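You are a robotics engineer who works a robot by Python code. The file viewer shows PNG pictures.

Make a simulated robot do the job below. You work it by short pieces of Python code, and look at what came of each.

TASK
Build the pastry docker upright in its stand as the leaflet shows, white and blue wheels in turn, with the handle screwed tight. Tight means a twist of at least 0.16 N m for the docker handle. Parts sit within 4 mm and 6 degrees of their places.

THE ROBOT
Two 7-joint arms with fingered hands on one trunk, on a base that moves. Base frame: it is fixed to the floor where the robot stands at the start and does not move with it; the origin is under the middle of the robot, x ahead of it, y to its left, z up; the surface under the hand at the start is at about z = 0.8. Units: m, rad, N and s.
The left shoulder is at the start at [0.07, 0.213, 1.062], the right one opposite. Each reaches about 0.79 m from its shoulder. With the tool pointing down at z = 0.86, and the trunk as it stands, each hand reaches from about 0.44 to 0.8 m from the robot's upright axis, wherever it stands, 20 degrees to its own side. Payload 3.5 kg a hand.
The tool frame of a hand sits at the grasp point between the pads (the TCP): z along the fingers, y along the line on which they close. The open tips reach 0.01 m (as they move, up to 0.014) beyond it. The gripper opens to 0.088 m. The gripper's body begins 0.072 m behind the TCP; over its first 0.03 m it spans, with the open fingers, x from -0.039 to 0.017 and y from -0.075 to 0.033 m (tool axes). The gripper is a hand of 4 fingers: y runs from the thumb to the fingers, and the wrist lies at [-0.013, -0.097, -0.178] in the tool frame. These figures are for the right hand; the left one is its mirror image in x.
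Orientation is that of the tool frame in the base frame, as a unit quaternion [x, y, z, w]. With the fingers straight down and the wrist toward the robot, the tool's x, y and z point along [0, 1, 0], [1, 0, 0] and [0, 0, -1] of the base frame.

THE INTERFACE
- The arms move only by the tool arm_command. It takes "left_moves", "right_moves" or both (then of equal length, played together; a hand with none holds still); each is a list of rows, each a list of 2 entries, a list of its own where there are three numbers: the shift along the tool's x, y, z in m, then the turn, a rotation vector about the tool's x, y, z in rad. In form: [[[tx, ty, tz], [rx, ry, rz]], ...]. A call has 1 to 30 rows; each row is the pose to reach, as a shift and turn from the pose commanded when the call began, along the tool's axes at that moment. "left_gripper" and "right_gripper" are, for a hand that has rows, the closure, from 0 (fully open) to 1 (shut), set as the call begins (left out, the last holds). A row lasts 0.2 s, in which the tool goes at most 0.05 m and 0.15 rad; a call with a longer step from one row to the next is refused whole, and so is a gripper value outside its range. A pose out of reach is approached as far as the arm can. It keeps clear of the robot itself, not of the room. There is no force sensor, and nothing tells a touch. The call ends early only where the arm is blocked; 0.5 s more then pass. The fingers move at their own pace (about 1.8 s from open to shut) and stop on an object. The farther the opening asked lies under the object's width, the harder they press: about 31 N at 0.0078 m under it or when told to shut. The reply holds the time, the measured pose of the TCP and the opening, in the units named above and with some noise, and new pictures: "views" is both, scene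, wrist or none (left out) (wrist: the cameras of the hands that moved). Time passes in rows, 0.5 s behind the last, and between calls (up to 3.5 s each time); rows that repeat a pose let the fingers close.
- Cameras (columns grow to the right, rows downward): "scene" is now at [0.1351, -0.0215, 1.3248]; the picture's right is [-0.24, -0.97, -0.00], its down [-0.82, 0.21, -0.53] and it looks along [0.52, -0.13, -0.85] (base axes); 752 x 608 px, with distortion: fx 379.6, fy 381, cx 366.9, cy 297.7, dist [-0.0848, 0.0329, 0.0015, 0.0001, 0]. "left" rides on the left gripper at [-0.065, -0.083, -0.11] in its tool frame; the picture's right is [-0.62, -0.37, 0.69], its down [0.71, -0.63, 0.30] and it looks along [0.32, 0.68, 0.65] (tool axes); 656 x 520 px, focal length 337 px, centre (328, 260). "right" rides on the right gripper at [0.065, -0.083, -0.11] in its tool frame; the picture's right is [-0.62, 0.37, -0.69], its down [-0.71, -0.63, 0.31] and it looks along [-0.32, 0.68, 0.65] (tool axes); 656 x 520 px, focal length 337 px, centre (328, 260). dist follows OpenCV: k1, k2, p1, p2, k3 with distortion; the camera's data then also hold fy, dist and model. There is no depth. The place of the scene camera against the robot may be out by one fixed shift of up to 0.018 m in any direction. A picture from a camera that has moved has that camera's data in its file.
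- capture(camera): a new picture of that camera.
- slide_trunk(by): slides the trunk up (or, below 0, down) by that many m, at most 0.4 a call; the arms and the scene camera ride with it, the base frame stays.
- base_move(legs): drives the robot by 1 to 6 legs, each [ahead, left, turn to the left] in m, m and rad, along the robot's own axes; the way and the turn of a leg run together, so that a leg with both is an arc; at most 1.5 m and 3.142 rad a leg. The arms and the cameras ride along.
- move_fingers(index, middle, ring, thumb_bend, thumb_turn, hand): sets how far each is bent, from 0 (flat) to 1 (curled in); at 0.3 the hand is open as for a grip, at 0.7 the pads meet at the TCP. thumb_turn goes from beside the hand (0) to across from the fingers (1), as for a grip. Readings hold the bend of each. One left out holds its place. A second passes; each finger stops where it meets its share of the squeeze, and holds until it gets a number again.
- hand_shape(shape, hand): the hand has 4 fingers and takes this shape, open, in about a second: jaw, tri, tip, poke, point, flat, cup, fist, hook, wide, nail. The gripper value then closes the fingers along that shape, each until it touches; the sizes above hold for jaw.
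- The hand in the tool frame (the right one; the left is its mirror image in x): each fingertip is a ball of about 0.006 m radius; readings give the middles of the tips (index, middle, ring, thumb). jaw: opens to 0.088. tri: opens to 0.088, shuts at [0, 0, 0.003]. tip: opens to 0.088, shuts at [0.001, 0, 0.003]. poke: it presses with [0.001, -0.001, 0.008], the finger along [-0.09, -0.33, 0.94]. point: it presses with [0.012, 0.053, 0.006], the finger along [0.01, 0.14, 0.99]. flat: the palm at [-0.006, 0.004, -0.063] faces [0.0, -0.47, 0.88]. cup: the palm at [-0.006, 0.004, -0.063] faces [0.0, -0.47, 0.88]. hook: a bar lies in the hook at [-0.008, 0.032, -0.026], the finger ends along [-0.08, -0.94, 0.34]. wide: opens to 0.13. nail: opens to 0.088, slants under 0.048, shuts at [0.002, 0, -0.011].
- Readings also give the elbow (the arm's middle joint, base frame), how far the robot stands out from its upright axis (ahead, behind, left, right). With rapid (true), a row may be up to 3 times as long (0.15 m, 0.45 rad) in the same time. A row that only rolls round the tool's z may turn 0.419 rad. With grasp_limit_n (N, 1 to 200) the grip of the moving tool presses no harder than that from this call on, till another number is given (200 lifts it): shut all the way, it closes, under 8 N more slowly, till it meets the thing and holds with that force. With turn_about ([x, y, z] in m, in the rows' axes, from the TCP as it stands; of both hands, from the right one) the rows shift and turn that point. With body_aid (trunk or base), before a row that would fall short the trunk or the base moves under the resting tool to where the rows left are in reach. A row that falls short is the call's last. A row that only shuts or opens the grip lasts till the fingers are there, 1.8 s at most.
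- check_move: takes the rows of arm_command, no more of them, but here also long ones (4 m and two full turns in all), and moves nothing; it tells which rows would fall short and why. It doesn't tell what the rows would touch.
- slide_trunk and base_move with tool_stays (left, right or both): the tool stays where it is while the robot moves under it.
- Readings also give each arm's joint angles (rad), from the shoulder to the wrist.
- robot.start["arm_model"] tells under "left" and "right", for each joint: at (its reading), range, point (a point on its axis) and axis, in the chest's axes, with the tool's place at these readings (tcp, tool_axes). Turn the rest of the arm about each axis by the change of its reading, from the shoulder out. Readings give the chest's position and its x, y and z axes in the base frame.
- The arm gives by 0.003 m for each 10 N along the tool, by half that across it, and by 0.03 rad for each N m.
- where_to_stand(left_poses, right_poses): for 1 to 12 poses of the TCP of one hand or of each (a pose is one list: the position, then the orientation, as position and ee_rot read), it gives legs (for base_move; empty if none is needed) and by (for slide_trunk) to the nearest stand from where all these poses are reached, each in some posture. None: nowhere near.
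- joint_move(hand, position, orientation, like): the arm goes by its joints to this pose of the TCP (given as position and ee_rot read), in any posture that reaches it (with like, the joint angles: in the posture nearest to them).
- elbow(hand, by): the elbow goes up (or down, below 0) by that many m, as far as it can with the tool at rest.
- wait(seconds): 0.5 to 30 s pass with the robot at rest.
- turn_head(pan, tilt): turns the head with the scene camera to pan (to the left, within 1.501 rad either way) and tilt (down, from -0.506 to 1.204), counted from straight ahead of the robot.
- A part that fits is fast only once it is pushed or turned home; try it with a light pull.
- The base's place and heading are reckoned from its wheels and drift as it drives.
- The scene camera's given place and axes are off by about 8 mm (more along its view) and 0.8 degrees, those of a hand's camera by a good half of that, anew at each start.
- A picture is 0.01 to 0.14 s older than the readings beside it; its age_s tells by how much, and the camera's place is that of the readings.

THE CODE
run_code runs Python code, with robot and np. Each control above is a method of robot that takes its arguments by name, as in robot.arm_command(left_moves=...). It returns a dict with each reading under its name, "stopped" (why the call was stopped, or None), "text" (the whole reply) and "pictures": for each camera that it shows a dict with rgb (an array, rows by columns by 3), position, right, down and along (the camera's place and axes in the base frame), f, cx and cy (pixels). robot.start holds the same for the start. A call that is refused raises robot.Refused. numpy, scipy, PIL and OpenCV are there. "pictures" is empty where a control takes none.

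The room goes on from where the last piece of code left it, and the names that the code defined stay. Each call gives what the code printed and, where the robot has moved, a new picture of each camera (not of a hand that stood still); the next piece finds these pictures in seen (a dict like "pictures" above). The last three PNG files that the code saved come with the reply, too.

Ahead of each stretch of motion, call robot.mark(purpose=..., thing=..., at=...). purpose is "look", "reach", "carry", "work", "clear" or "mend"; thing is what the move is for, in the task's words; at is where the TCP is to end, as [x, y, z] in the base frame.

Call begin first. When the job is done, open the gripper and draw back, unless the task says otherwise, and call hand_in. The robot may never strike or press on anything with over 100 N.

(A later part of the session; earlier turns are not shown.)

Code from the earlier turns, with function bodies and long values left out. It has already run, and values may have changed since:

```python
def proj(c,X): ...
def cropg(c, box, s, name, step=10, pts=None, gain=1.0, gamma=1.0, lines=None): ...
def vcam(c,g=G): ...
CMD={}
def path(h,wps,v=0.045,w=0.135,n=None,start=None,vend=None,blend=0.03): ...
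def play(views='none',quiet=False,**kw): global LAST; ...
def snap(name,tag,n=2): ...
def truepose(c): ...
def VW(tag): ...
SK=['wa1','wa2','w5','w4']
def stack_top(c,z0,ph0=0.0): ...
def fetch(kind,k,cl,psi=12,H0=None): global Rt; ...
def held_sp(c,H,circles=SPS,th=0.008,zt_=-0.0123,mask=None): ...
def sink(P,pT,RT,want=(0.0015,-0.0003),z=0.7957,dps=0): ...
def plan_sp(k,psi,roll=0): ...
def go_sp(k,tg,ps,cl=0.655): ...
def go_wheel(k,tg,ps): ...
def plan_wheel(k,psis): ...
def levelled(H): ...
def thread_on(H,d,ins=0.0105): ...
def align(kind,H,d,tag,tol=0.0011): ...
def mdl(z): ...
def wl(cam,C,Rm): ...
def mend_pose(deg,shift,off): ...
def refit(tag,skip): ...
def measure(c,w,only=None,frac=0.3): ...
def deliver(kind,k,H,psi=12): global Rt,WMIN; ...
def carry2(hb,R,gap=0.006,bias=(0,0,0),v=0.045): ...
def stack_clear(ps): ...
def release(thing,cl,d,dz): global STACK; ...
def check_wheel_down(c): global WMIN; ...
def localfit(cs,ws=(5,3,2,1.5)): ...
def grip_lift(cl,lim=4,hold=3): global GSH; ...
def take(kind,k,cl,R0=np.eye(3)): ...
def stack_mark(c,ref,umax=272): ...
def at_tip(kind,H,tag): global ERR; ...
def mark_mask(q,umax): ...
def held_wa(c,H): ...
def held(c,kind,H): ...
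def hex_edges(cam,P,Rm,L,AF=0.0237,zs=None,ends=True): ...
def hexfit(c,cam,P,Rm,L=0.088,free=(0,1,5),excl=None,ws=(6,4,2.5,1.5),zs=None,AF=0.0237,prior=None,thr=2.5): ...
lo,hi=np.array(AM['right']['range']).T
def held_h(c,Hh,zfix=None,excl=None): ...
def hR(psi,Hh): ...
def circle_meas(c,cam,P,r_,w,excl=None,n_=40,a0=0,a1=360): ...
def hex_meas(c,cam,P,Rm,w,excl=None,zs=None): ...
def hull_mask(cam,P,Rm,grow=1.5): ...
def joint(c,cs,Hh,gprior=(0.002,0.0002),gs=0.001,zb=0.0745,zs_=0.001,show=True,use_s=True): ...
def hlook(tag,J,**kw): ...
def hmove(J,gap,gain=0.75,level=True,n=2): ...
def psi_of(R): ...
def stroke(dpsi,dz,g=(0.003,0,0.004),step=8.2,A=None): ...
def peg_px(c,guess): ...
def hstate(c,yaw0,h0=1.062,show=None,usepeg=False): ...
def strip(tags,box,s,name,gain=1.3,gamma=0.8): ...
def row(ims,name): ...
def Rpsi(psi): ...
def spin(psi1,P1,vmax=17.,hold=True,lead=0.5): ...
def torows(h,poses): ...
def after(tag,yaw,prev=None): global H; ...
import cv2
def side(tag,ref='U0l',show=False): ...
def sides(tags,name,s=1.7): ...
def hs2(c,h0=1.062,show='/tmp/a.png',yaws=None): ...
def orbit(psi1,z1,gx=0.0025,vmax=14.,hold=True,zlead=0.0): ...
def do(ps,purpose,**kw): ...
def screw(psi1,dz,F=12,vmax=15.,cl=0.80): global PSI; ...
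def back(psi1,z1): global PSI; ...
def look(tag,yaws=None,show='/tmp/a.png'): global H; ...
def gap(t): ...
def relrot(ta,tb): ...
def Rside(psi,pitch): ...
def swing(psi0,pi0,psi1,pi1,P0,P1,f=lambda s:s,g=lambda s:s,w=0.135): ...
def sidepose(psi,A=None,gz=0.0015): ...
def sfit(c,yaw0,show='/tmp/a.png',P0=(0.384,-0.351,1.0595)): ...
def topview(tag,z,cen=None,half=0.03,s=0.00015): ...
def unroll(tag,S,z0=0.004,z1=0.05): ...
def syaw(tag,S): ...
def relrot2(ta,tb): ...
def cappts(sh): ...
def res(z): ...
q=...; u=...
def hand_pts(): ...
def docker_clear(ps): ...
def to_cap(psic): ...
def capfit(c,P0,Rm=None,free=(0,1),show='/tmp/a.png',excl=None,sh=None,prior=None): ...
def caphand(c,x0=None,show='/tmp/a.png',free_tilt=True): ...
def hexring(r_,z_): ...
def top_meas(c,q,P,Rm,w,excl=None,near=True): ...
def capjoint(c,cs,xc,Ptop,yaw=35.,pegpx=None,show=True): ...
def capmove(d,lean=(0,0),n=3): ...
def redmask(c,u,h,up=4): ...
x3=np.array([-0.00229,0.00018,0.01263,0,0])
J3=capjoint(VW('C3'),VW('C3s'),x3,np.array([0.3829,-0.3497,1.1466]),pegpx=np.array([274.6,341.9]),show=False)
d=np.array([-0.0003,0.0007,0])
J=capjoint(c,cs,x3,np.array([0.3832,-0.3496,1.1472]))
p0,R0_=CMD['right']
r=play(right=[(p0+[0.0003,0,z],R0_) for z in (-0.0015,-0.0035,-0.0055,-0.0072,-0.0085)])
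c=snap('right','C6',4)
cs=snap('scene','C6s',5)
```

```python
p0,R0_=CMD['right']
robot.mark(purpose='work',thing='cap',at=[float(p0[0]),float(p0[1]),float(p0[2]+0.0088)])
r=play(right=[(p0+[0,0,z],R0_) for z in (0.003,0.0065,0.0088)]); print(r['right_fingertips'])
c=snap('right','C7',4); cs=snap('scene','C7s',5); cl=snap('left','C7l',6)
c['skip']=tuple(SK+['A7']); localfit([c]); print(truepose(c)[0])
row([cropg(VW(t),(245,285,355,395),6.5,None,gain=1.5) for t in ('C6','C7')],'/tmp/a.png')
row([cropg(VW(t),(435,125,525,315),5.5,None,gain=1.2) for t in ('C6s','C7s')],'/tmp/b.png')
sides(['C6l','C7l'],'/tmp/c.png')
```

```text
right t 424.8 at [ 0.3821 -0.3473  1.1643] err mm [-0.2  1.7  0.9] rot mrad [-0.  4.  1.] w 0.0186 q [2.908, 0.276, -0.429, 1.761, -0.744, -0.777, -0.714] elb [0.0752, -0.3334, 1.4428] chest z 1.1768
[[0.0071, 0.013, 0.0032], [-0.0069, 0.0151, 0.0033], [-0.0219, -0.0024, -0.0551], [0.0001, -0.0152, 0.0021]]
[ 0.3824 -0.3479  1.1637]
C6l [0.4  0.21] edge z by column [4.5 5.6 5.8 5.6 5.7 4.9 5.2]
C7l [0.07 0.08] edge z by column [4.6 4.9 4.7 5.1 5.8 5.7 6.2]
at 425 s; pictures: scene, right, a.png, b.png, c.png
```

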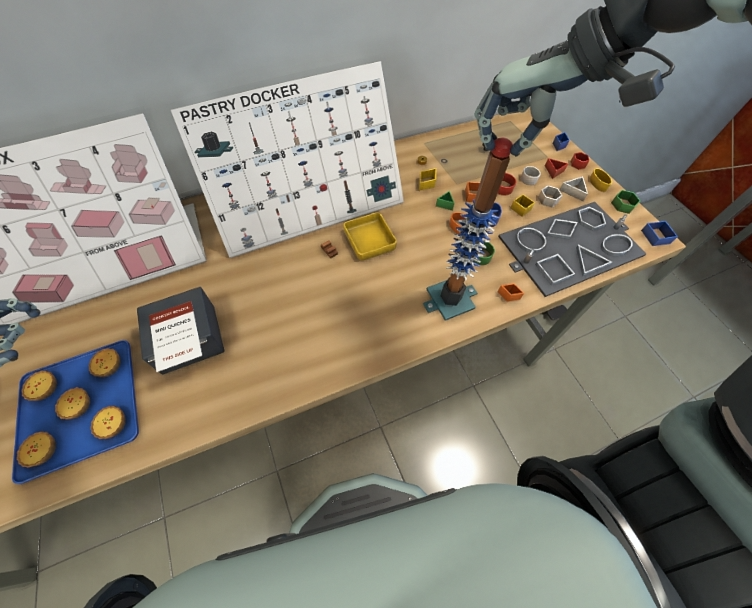

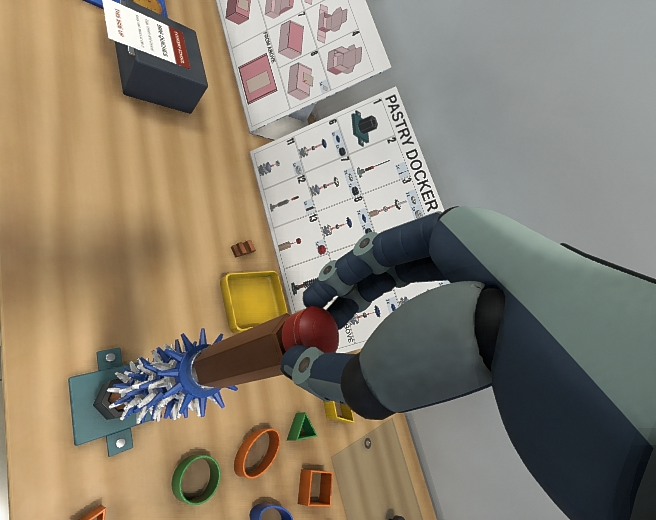

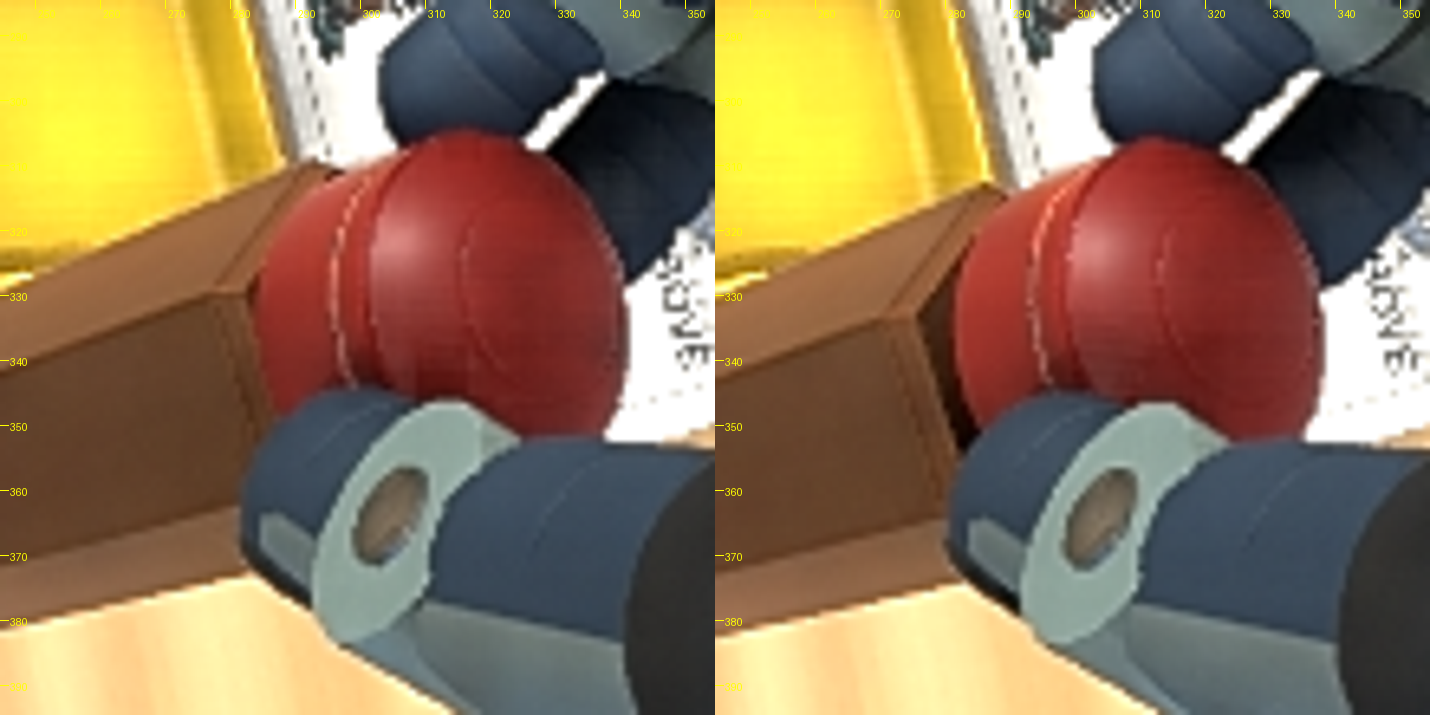

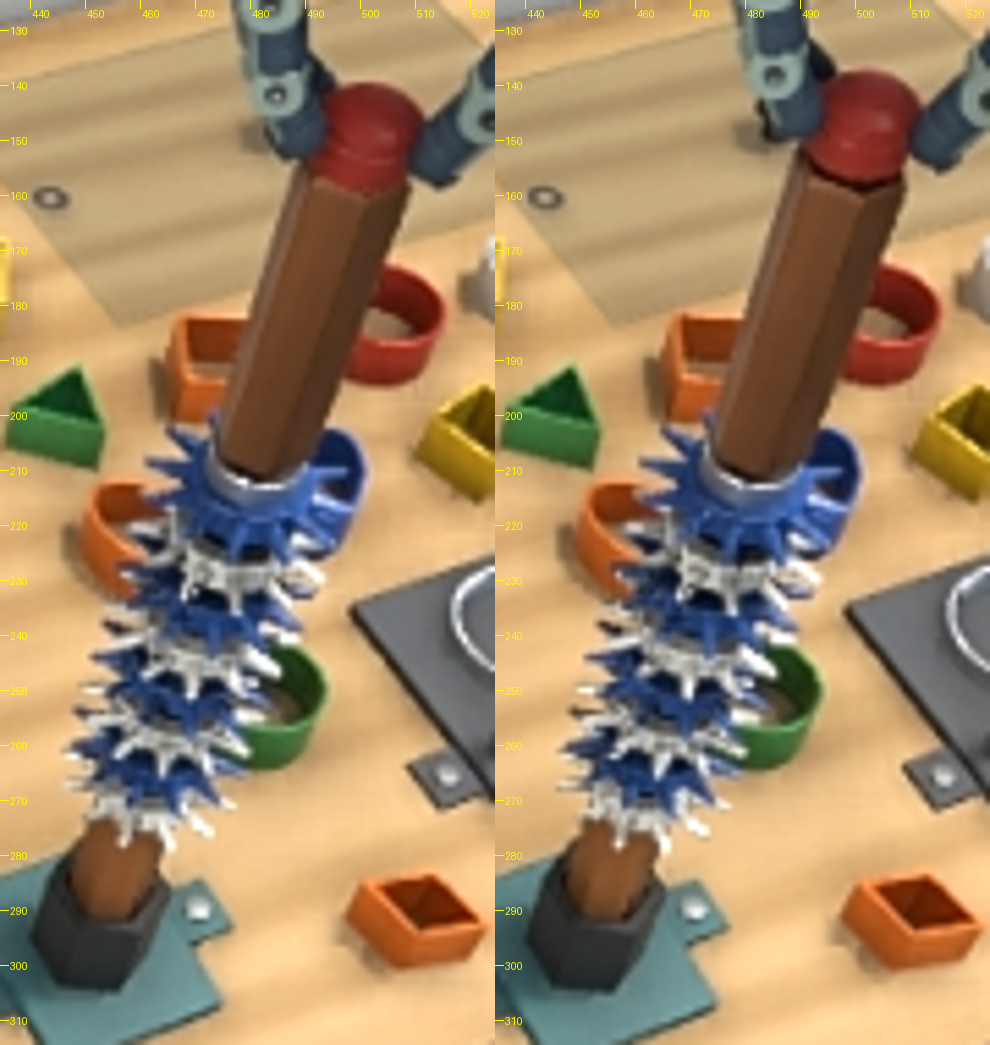

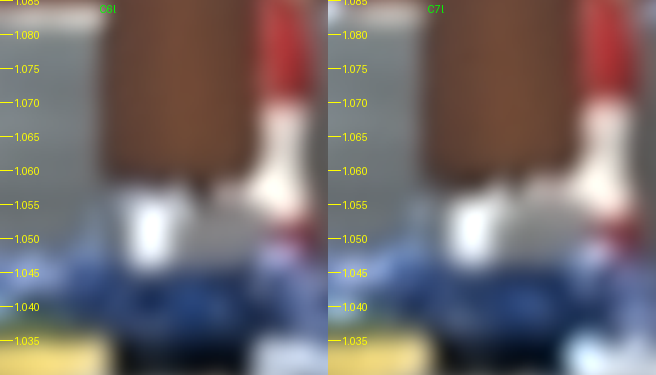

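```python
p0,R0_=CMD['right']
robot.mark(purpose='work',thing='cap',at=[float(p0[0]),float(p0[1]),1.150])
zs_=(1.1615,1.159,1.156,1.1535,1.1515,1.150)
r=play(right=[(np.array([p0[0],p0[1]-0.0004,z]),R0_) for z in zs_],right_gripper=0.85,grasp_limit_n=28); print(r['right_fingertips'])
c=snap('right','C8',4); cs=snap('scene','C8s',5); cl=snap('left','C8l',6)
c['skip']=tuple(SK+['A7']); localfit([c]); print(truepose(c)[0])
row([cropg(VW(t),(245,285,355,395),6.5,None,gain=1.5) for t in ('C6','C8')],'/tmp/a.png')
row([cropg(VW(t),(478,125,528,180),13,None,gain=1.3) for t in ('C6s','C8s')],'/tmp/b.png')
```

```text
right t 426.5 at [ 0.3825 -0.3468  1.1563] err mm [0.2 2.6 6.3] rot mrad [-4. -8.  5.] w 0.0179 q [2.897, 0.276, -0.438, 1.777, -0.745, -0.749, -0.74] elb [0.0777, -0.3339, 1.4432] chest z 1.1752
[[0.0074, 0.0129, 0.0037], [-0.0068, 0.0134, 0.0019], [-0.0219, -0.0024, -0.0551], [-0.0007, -0.0147, 0.0025]]
[ 0.3818 -0.3472  1.1571]
at 426 s; pictures: scene, right, a.png, b.png
```

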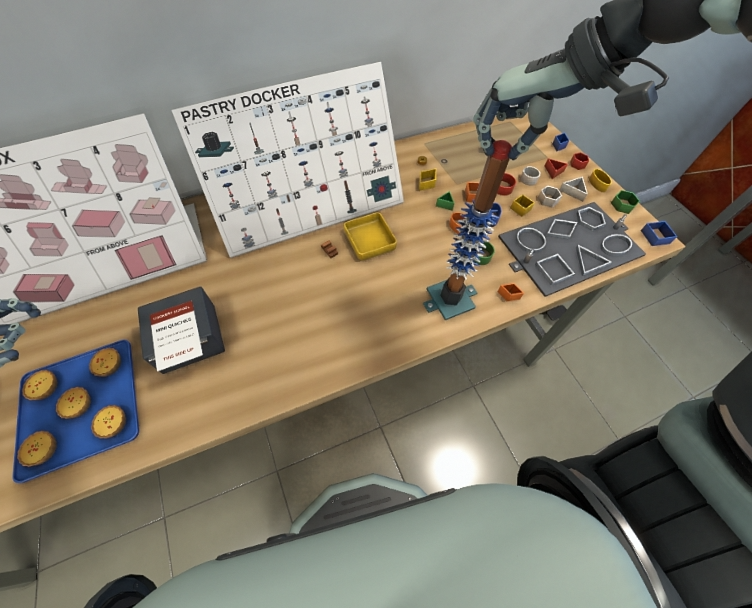

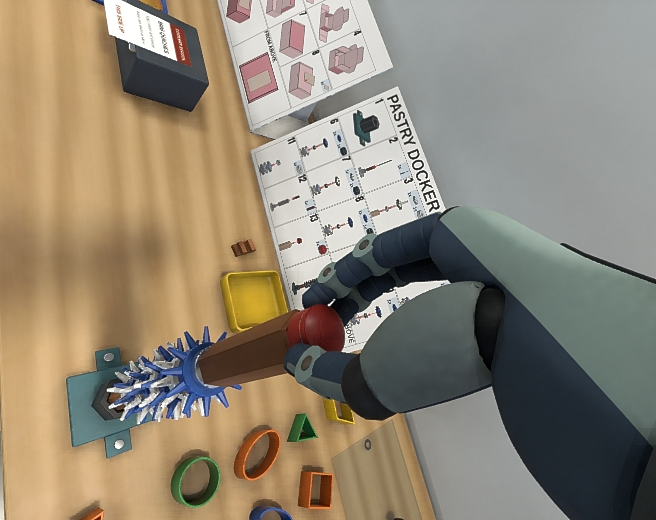

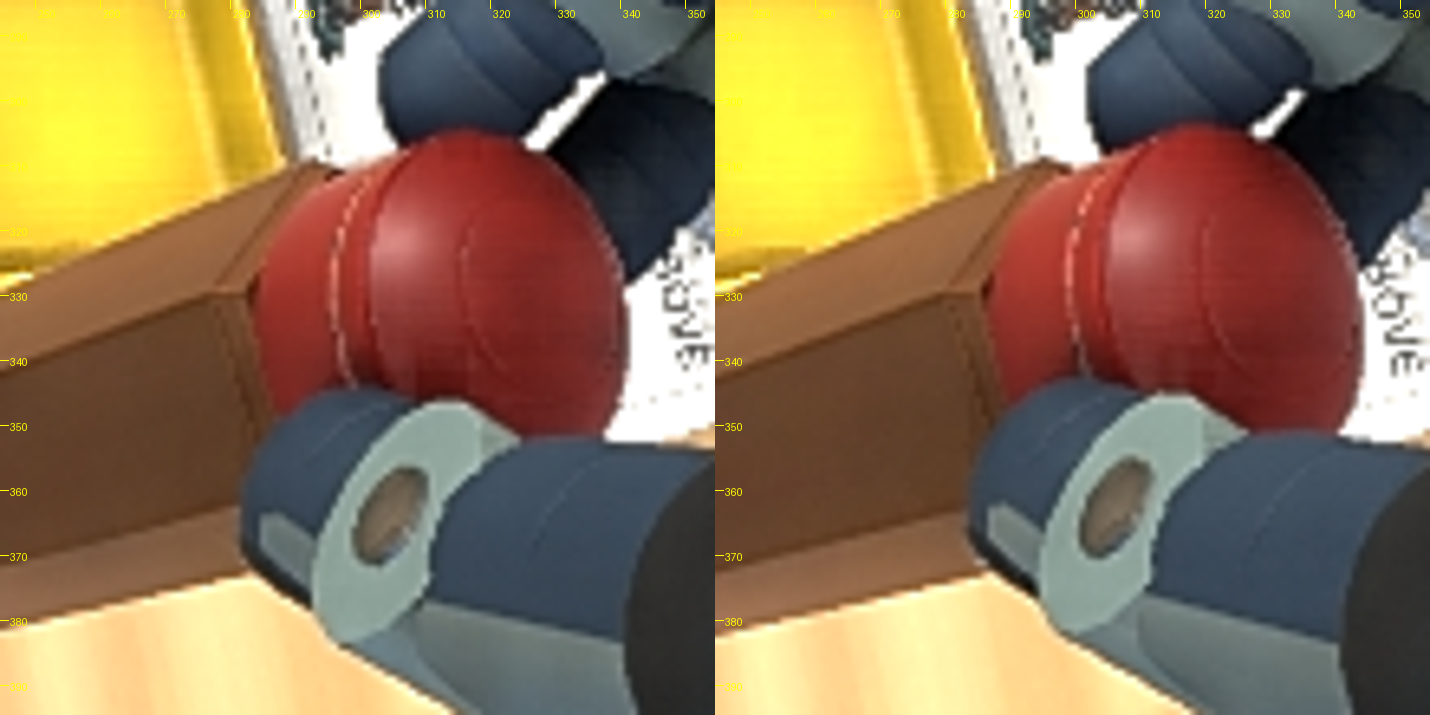

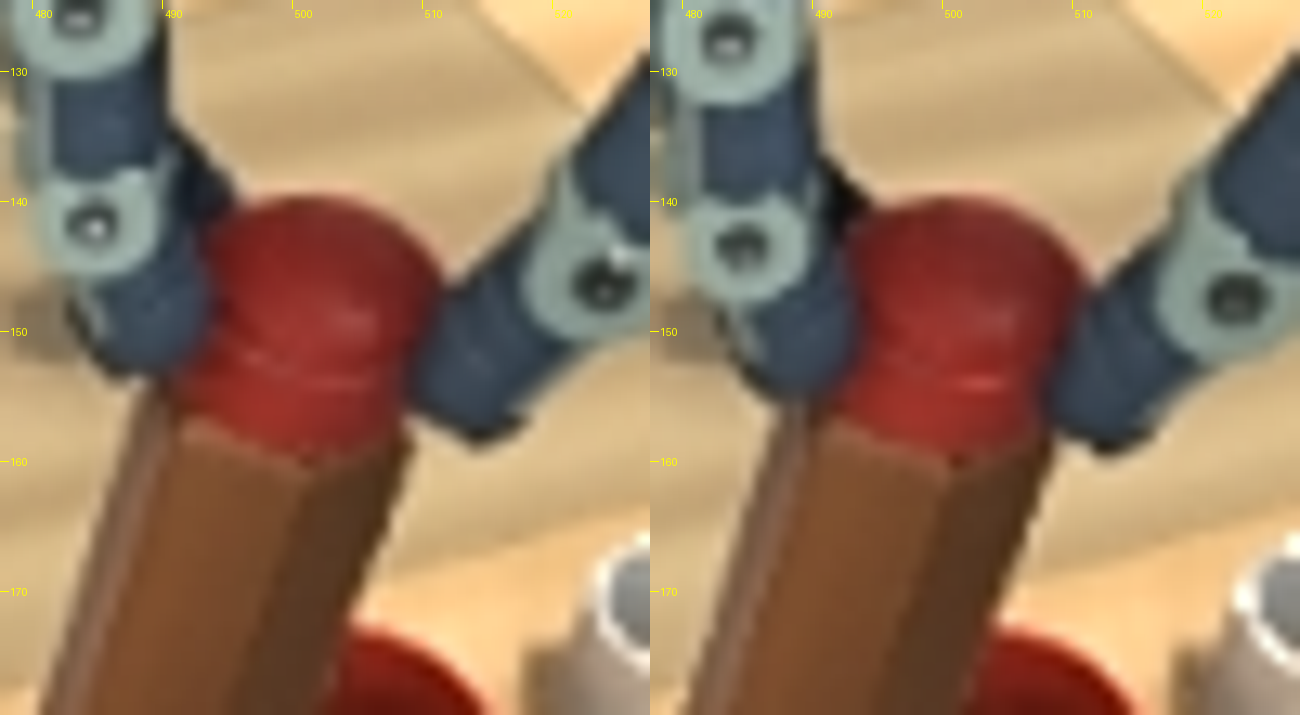

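```python
p0,R0_=CMD['right']
robot.mark(purpose='work',thing='cap',at=[float(p0[0]),float(p0[1]),1.1615])
r=play(right=[(np.array([p0[0],p0[1],z]),R0_) for z in (1.154,1.159,1.1615)]); print(r['right_fingertips'])
c=snap('right','C9',4); cs=snap('scene','C9s',5); cl=snap('left','C9l',6)
c['skip']=tuple(SK+['A7']); localfit([c]); print(truepose(c)[0])
row([cropg(VW(t),(245,285,355,395),6.5,None,gain=1.5) for t in ('C8','C9')],'/tmp/a.png')
row([cropg(VW(t),(435,125,525,315),5.5,None,gain=1.2) for t in ('C8s','C9s')],'/tmp/b.png')
sides(['C8l','C9l'],'/tmp/c.png')
```

```text
right t 427.4 at [ 0.3821 -0.3503  1.1603] err mm [-0.2 -0.9 -1.2] rot mrad [-3.  3.  1.] w 0.0165 q [2.908, 0.276, -0.435, 1.768, -0.744, -0.773, -0.721] elb [0.0734, -0.333, 1.4426] chest z 1.1756
[[0.0068, 0.013, 0.0033], [-0.007, 0.0135, 0.0029], [-0.0219, -0.0024, -0.0551], [0.0004, -0.015, 0.002]]
[ 0.3815 -0.349   1.1618]
C8l [-0.17  0.13] edge z by column [4.  4.8 4.6 4.8 4.7 4.4 5.1]
C9l [0.44 0.24] edge z by column [6.1 6.5 6.5 6.1 5.7 5.7 6.2]
at 428 s; pictures: scene, right, a.png, b.png, c.png
```

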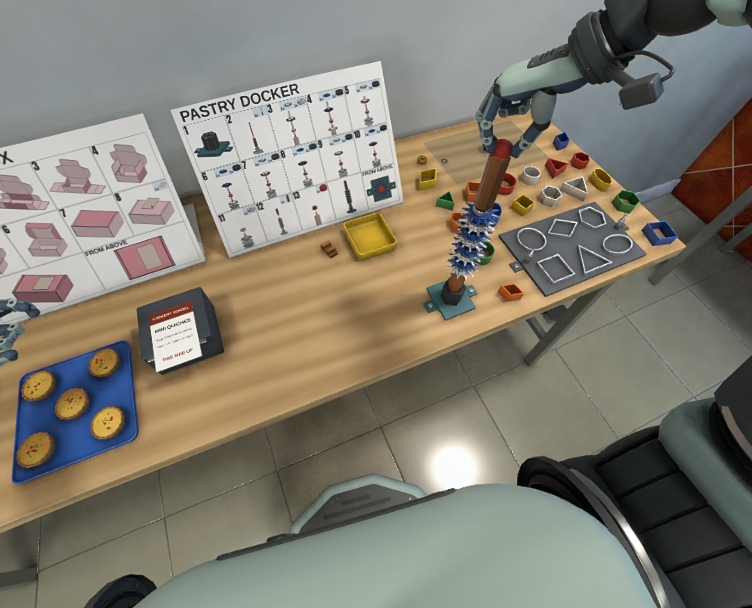

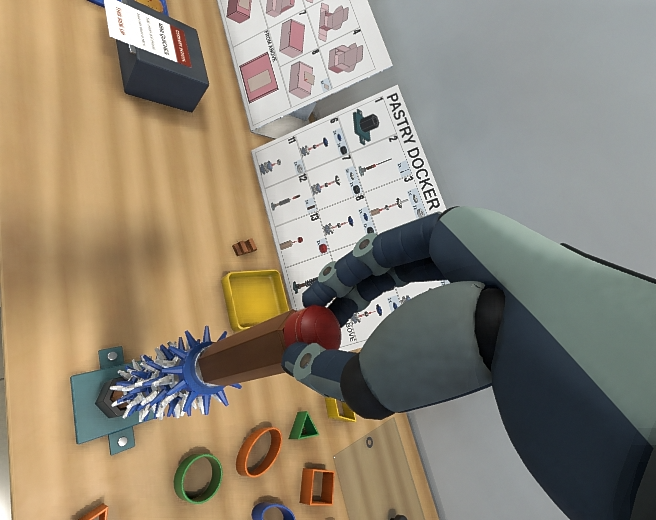

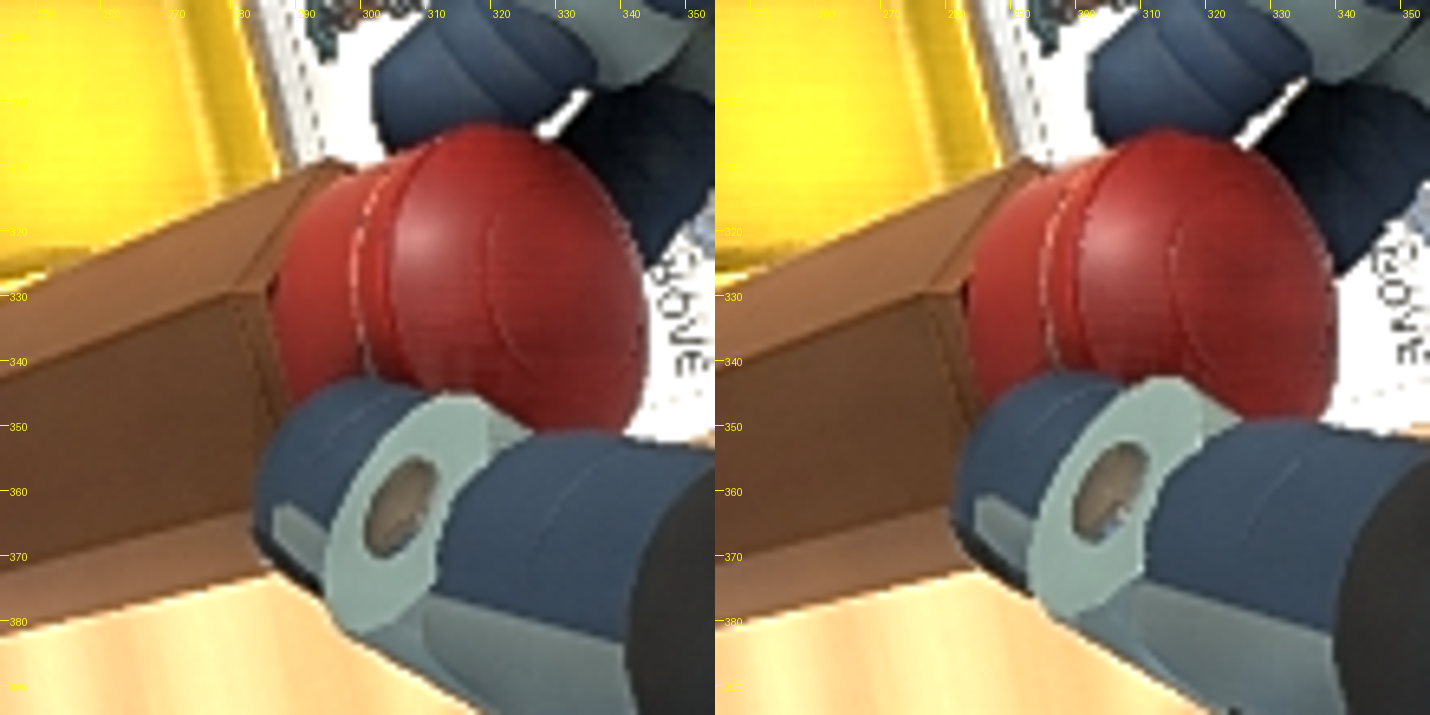

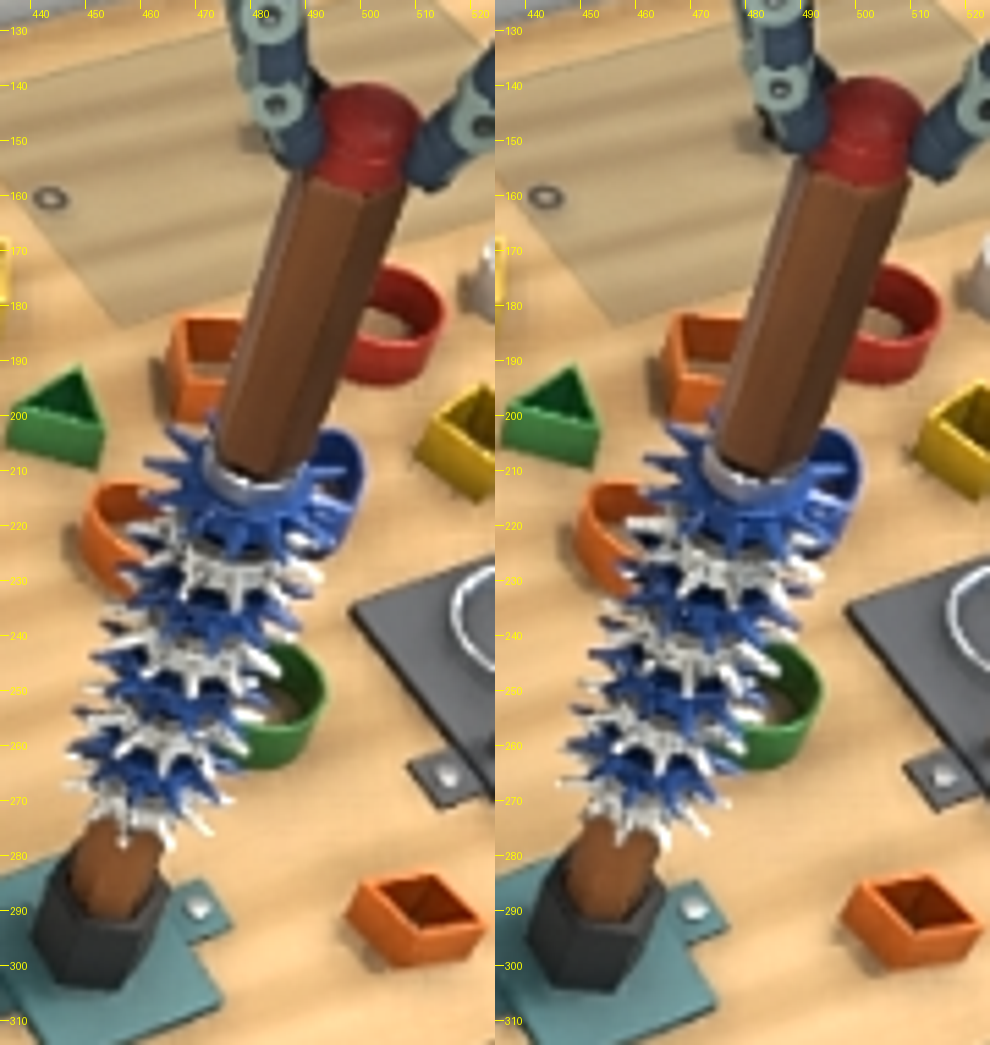

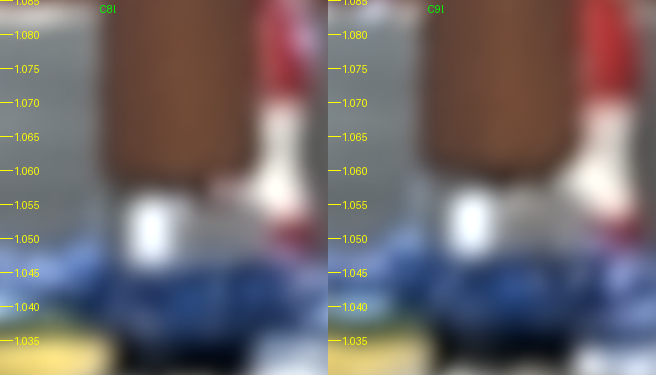

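```python
p0,R0_=CMD['right']
r=play(right=[(p0+[0,0,0.0008],R0_),(p0+[0,0,0.0012],R0_)],right_gripper=0.80,grasp_limit_n=9); print(r['right_fingertips'])
c=snap('right','C10',4); cs=snap('scene','C10s',5); cl=snap('left','C10l',6)
c['skip']=tuple(SK+['A7']); localfit([c]); print(truepose(c)[0])
row([cropg(VW(t),(245,285,355,395),6.5,None,gain=1.5) for t in ('C9','C10')],'/tmp/a.png')
row([cropg(VW(t),(435,125,525,315),5,None,gain=1.2) for t in ('C7s','C9s','C10s')],'/tmp/b.png')
sides(['C7l','C9l','C10l'],'/tmp/c.png')
```

```text
right t 428.4 at [ 0.3804 -0.3485  1.1638] err mm [-1.9  0.9  1.1] rot mrad [-1.  2.  1.] w 0.0182 q [2.909, 0.276, -0.431, 1.763, -0.745, -0.777, -0.716] elb [0.0757, -0.3341, 1.4449] chest z 1.1762
[[0.0068, 0.0135, 0.0031], [-0.0067, 0.0156, 0.0036], [-0.0219, -0.0024, -0.0551], [-0.0008, -0.0171, 0.0029]]
[ 0.3818 -0.3486  1.1642]
C7l [0.07 0.08] edge z by column [4.6 4.9 4.7 5.1 5.8 5.7 6.2]
C9l [0.44 0.24] edge z by column [6.1 6.5 6.5 6.1 5.7 5.7 6.2]
C10l [0.18 0.2 ] edge z by column [4.6 5.2 5.2 5.2 5.7 6.1 6.4]
at 428 s; pictures: scene, a.png, b.png, c.png
```

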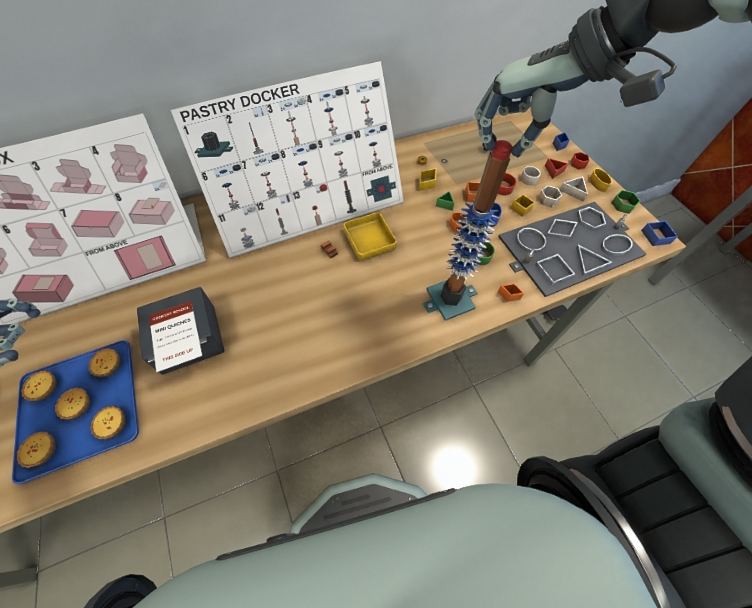

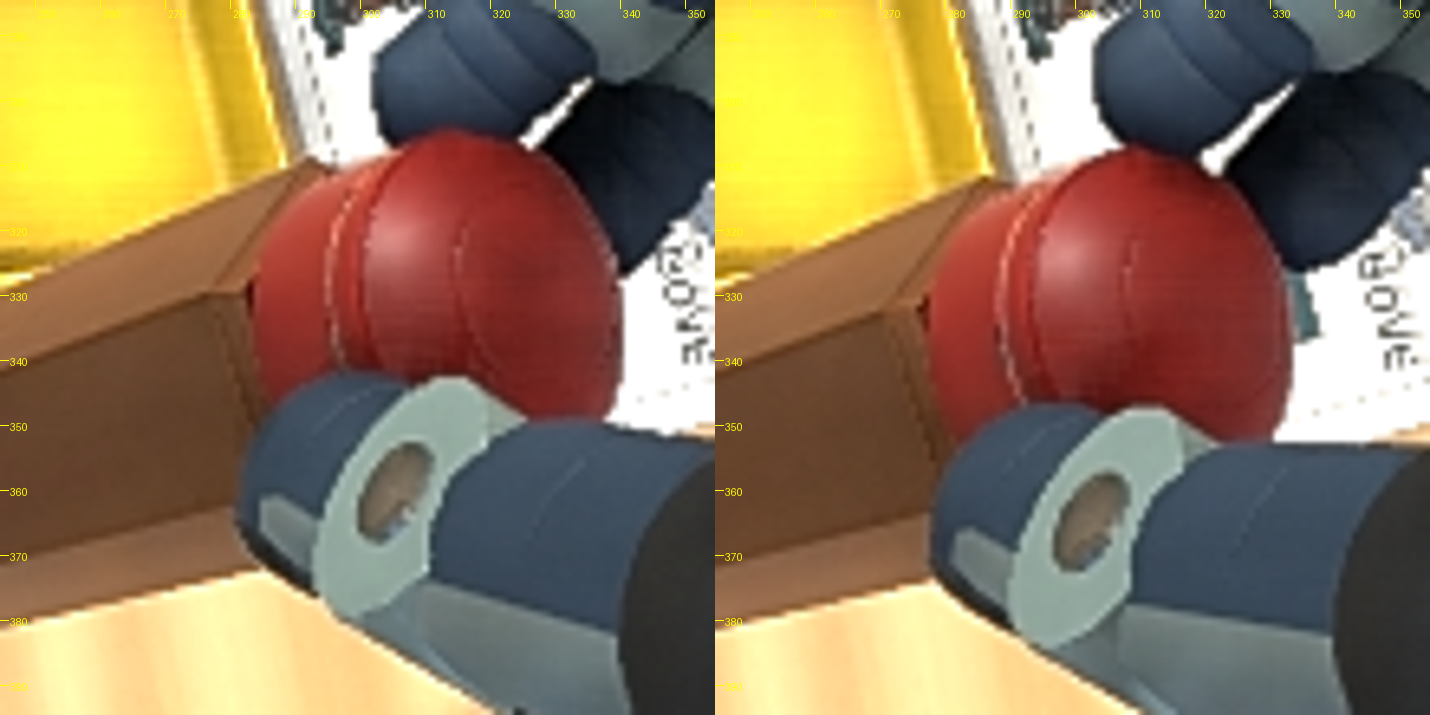

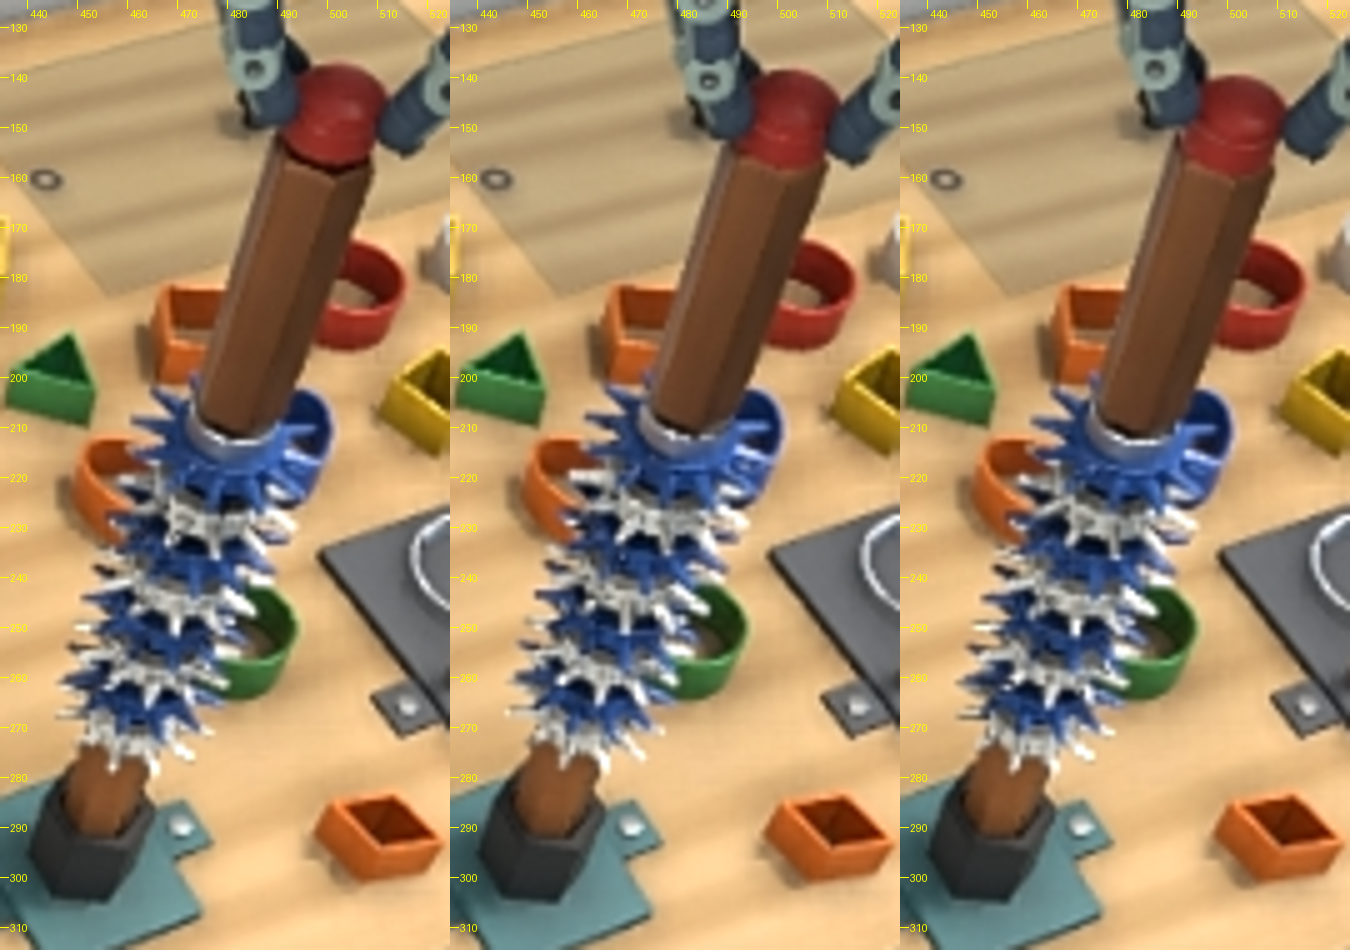

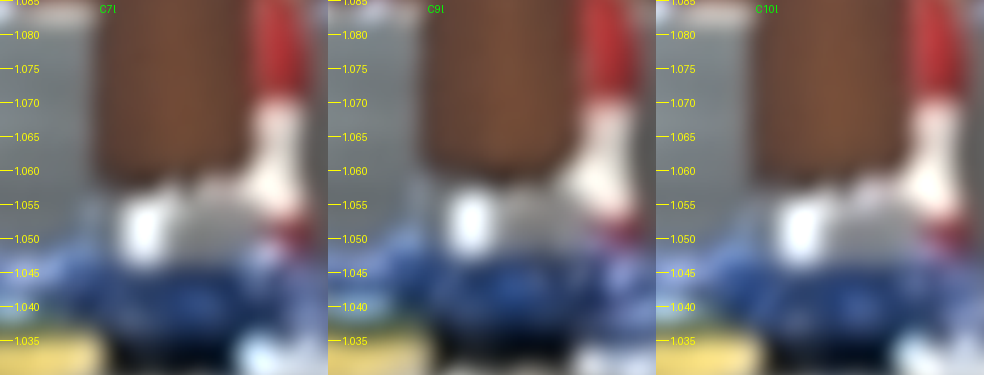

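```python
p0,R0_=CMD['right']
r=play(right=[(p0+[0,0,0.002],R0_),(p0+[0,0,0.0035],R0_)]); print(r['right_fingertips'])
c=snap('right','C11',4); cs=snap('scene','C11s',5); cl=snap('left','C11l',6)
c['skip']=tuple(SK+['A7']); localfit([c]); print(truepose(c)[0])
row([cropg(VW(t),(245,285,355,395),6.5,None,gain=1.5) for t in ('C10','C11')],'/tmp/a.png')
row([cropg(VW(t),(435,125,525,315),5,None,gain=1.2) for t in ('C10s','C11s')],'/tmp/b.png')
sides(['C10l','C11l'],'/tmp/c.png')
```

```text
right t 430.1 at [ 0.3824 -0.3482  1.1675] err mm [0.1 1.2 1.3] rot mrad [-4.  1.  5.] w 0.0168 q [2.911, 0.281, -0.429, 1.751, -0.747, -0.789, -0.709] elb [0.0752, -0.334, 1.4424] chest z 1.1762
[[0.0068, 0.0108, 0.0023], [-0.0081, 0.0131, 0.0029], [-0.0213, -0.0042, -0.053], [0.0, -0.0133, 0.002]]
[ 0.3825 -0.3491  1.1673]
C10l [0.18 0.2 ] edge z by column [4.6 5.2 5.2 5.2 5.7 6.1 6.4]
C11l [0.38 0.18] edge z by column [4.1 5.3 5.7 6.  5.3 5.  5.6]
at 430 s; pictures: scene, right, a.png, b.png, c.png
```

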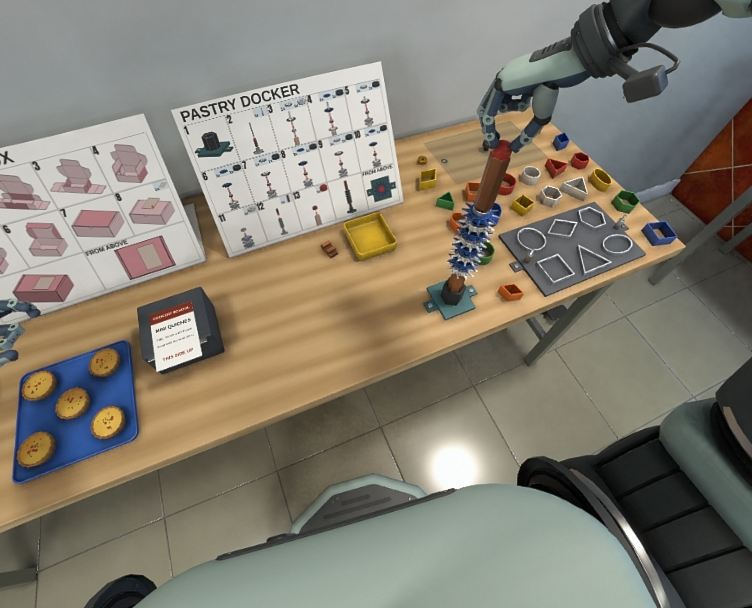

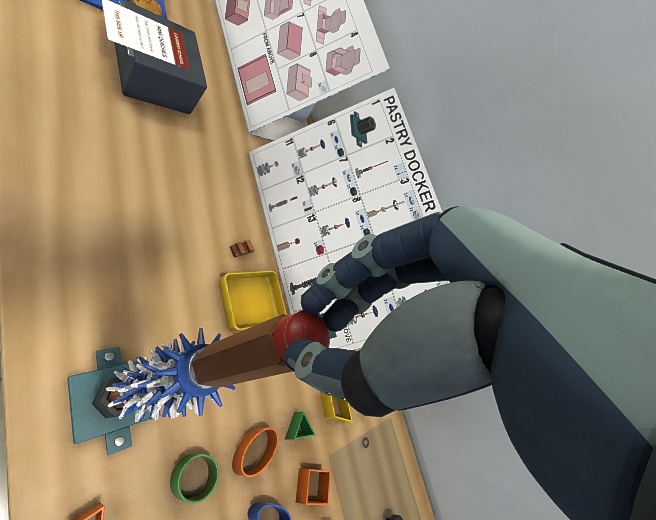

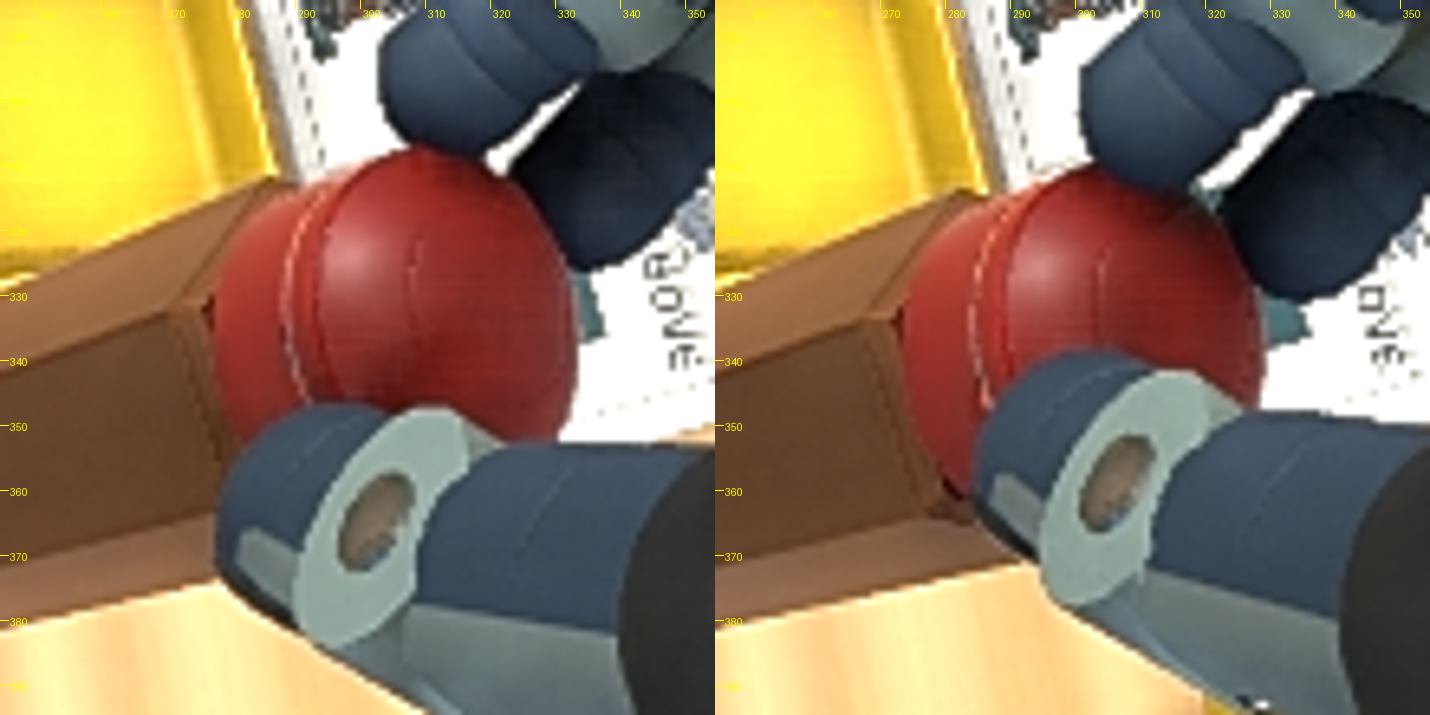

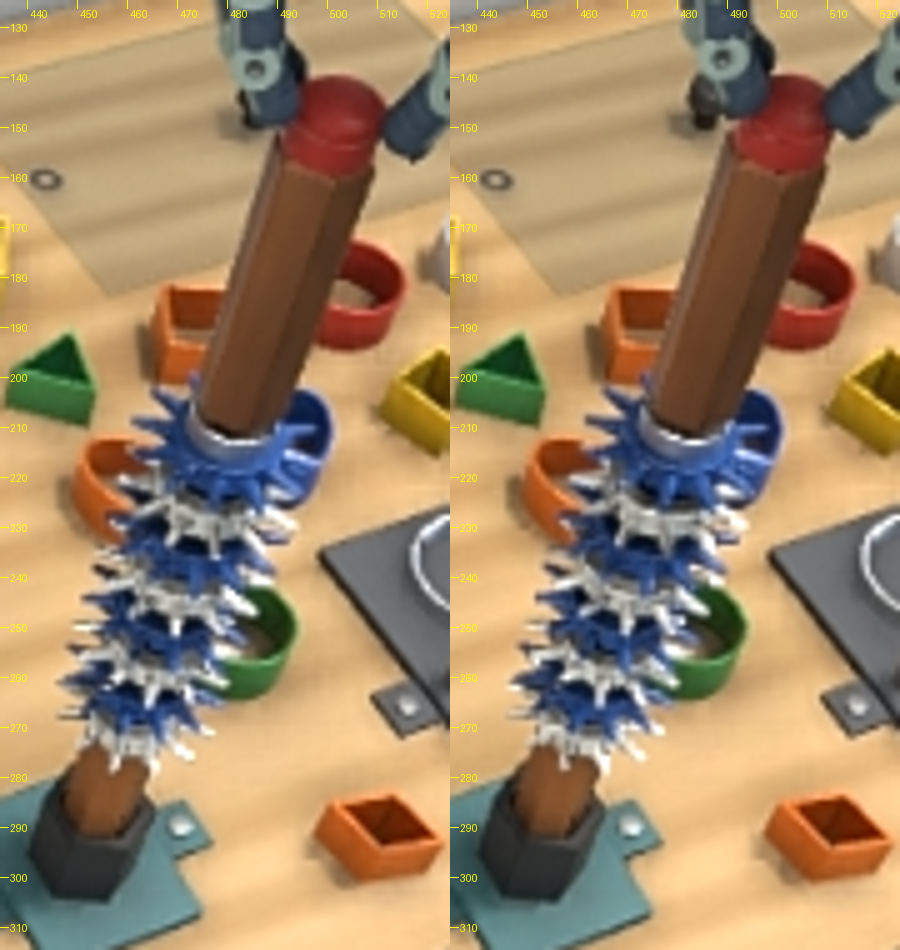

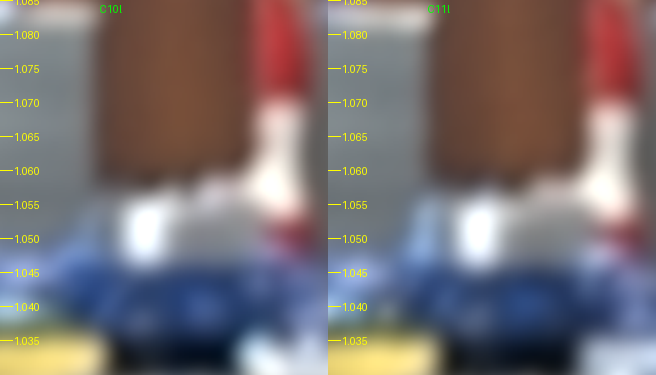

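```python
p0,R0_=CMD['right']; tg=np.array([0.375,-0.49,1.20])
ps=[(p0+[0,0,0.003],R0_)]+path('right',[(p0+[0,0,0.045],R0_),(tg,Rpsi(60))],v=0.035,blend=0.02,start=(p0+[0,0,0.003],R0_))
r=robot.check_move(right_moves=torows('right',ps)); print(len(ps),r['text'].split('\n')[0]); print(docker_clear(ps))
assert 'every row' in r['text']
robot.mark(purpose='clear',thing='cap',at=[float(x) for x in tg])
r=play(right=ps,right_gripper=0.0)
c=snap('right','F0',4); cs=snap('scene','F0s',6); cl=snap('left','F0l',6)
cropg(cs,(415,125,545,330),5,'/tmp/a.png',gain=1.1)
q=vcam(c); u=proj(q,np.array([[0.383,-0.35,0.80],[0.383,-0.35,1.165]])); print(u)
lo=np.maximum(u.min(0)-55,0).astype(int); hi=np.minimum(u.max(0)+55,[656,520]).astype(int)
cropg(c,(lo[0],lo[1],hi[0],hi[1]),3.5,'/tmp/b.png',gain=1.1,step=50)
row([cropg(VW('stand'),(0,0,752,608),1,None,step=0),cropg(cs,(0,0,752,608),1,None,step=0)],'/tmp/c.png')
```

```text
8 right hand would fall short: row 8 (row 8: the arm would meet the robot's body; short by 0.009 m and 0.017 rad; another posture of the arm reaches the last pose; with body_aid the robot looks for a place from which the rows are in reach)
[ 15  29  45  44  58  78  94 102]
Traceback (most recent call last):
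  File "code226", line 4, in <module>
    assert 'every row' in r['text']
           ^^^^^^^^^^^^^^^^^^^^^^^^
AssertionError
at 430 s; pictures: scene
```

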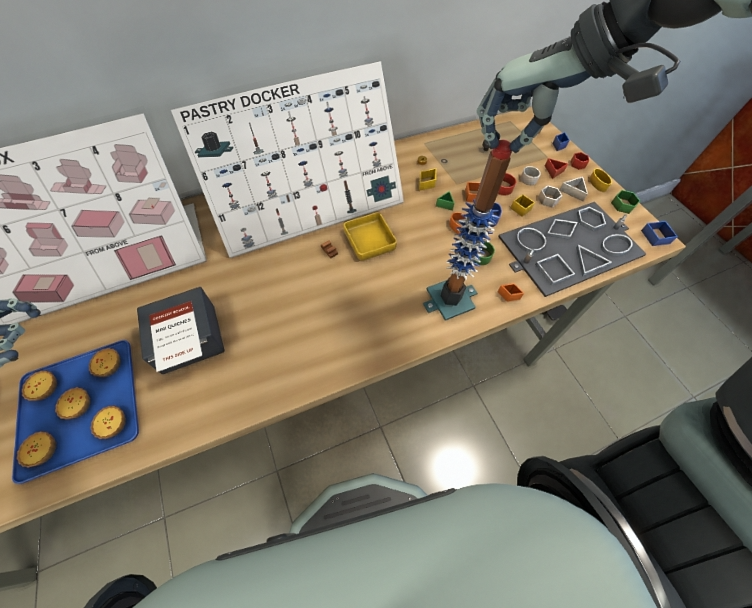

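```python
p0,R0_=CMD['right']
for tg,Rg in (((0.33,-0.46,1.19),Rpsi(55)),((0.34,-0.47,1.18),Rside(55,-15)),((0.33,-0.46,1.18),Rside(45,-20)),((0.31,-0.43,1.19),Rpsi(40))):
    ps=[(p0+[0,0,0.003],R0_)]+path('right',[(p0+[0,0,0.035],R0_),(tg,Rg)],v=0.035,blend=0.02,start=(p0+[0,0,0.003],R0_))
    r=robot.check_move(right_moves=torows('right',ps)); print(len(ps),r['text'].split('\n')[0]); print(docker_clear(ps))
    if 'every row' in r['text']: break
assert 'every row' in r['text']
robot.mark(purpose='clear',thing='cap',at=[float(x) for x in tg])
r=play(right=ps,right_gripper=0.0)
c=snap('right','F0',4); cs=snap('scene','F0s',6); cl=snap('left','F0l',6)
cropg(cs,(415,125,545,330),5,'/tmp/a.png',gain=1.1)
q=vcam(c); u=proj(q,np.array([[0.383,-0.35,0.80],[0.383,-0.35,1.165]])); print(u)
lo=np.maximum(u.min(0)-55,0).astype(int); hi=np.minimum(u.max(0)+55,[656,520]).astype(int)
cropg(c,(lo[0],lo[1],hi[0],hi[1]),3.5,'/tmp/b.png',gain=1.1,step=50)
row([cropg(VW('stand'),(0,0,752,608),1,None,step=0),cropg(cs,(0,0,752,608),1,None,step=0)],'/tmp/c.png')
```

```text
7 every row is in reach
[15 30 32 36 56 73 81]
right t 432.5 at [ 0.3286 -0.4593  1.1895] err mm [-1.4  0.7 -0.5] rot mrad [ 0.  0. -3.] w 0.0879 q [2.934, 0.562, -0.532, 1.435, -0.92, -1.211, -0.888] elb [0.0472, -0.4077, 1.4074] chest z 1.1762
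[[156.4267 303.7805]
 [344.9077 188.0683]]
at 433 s; pictures: scene, right, a.png, b.png, c.png
```

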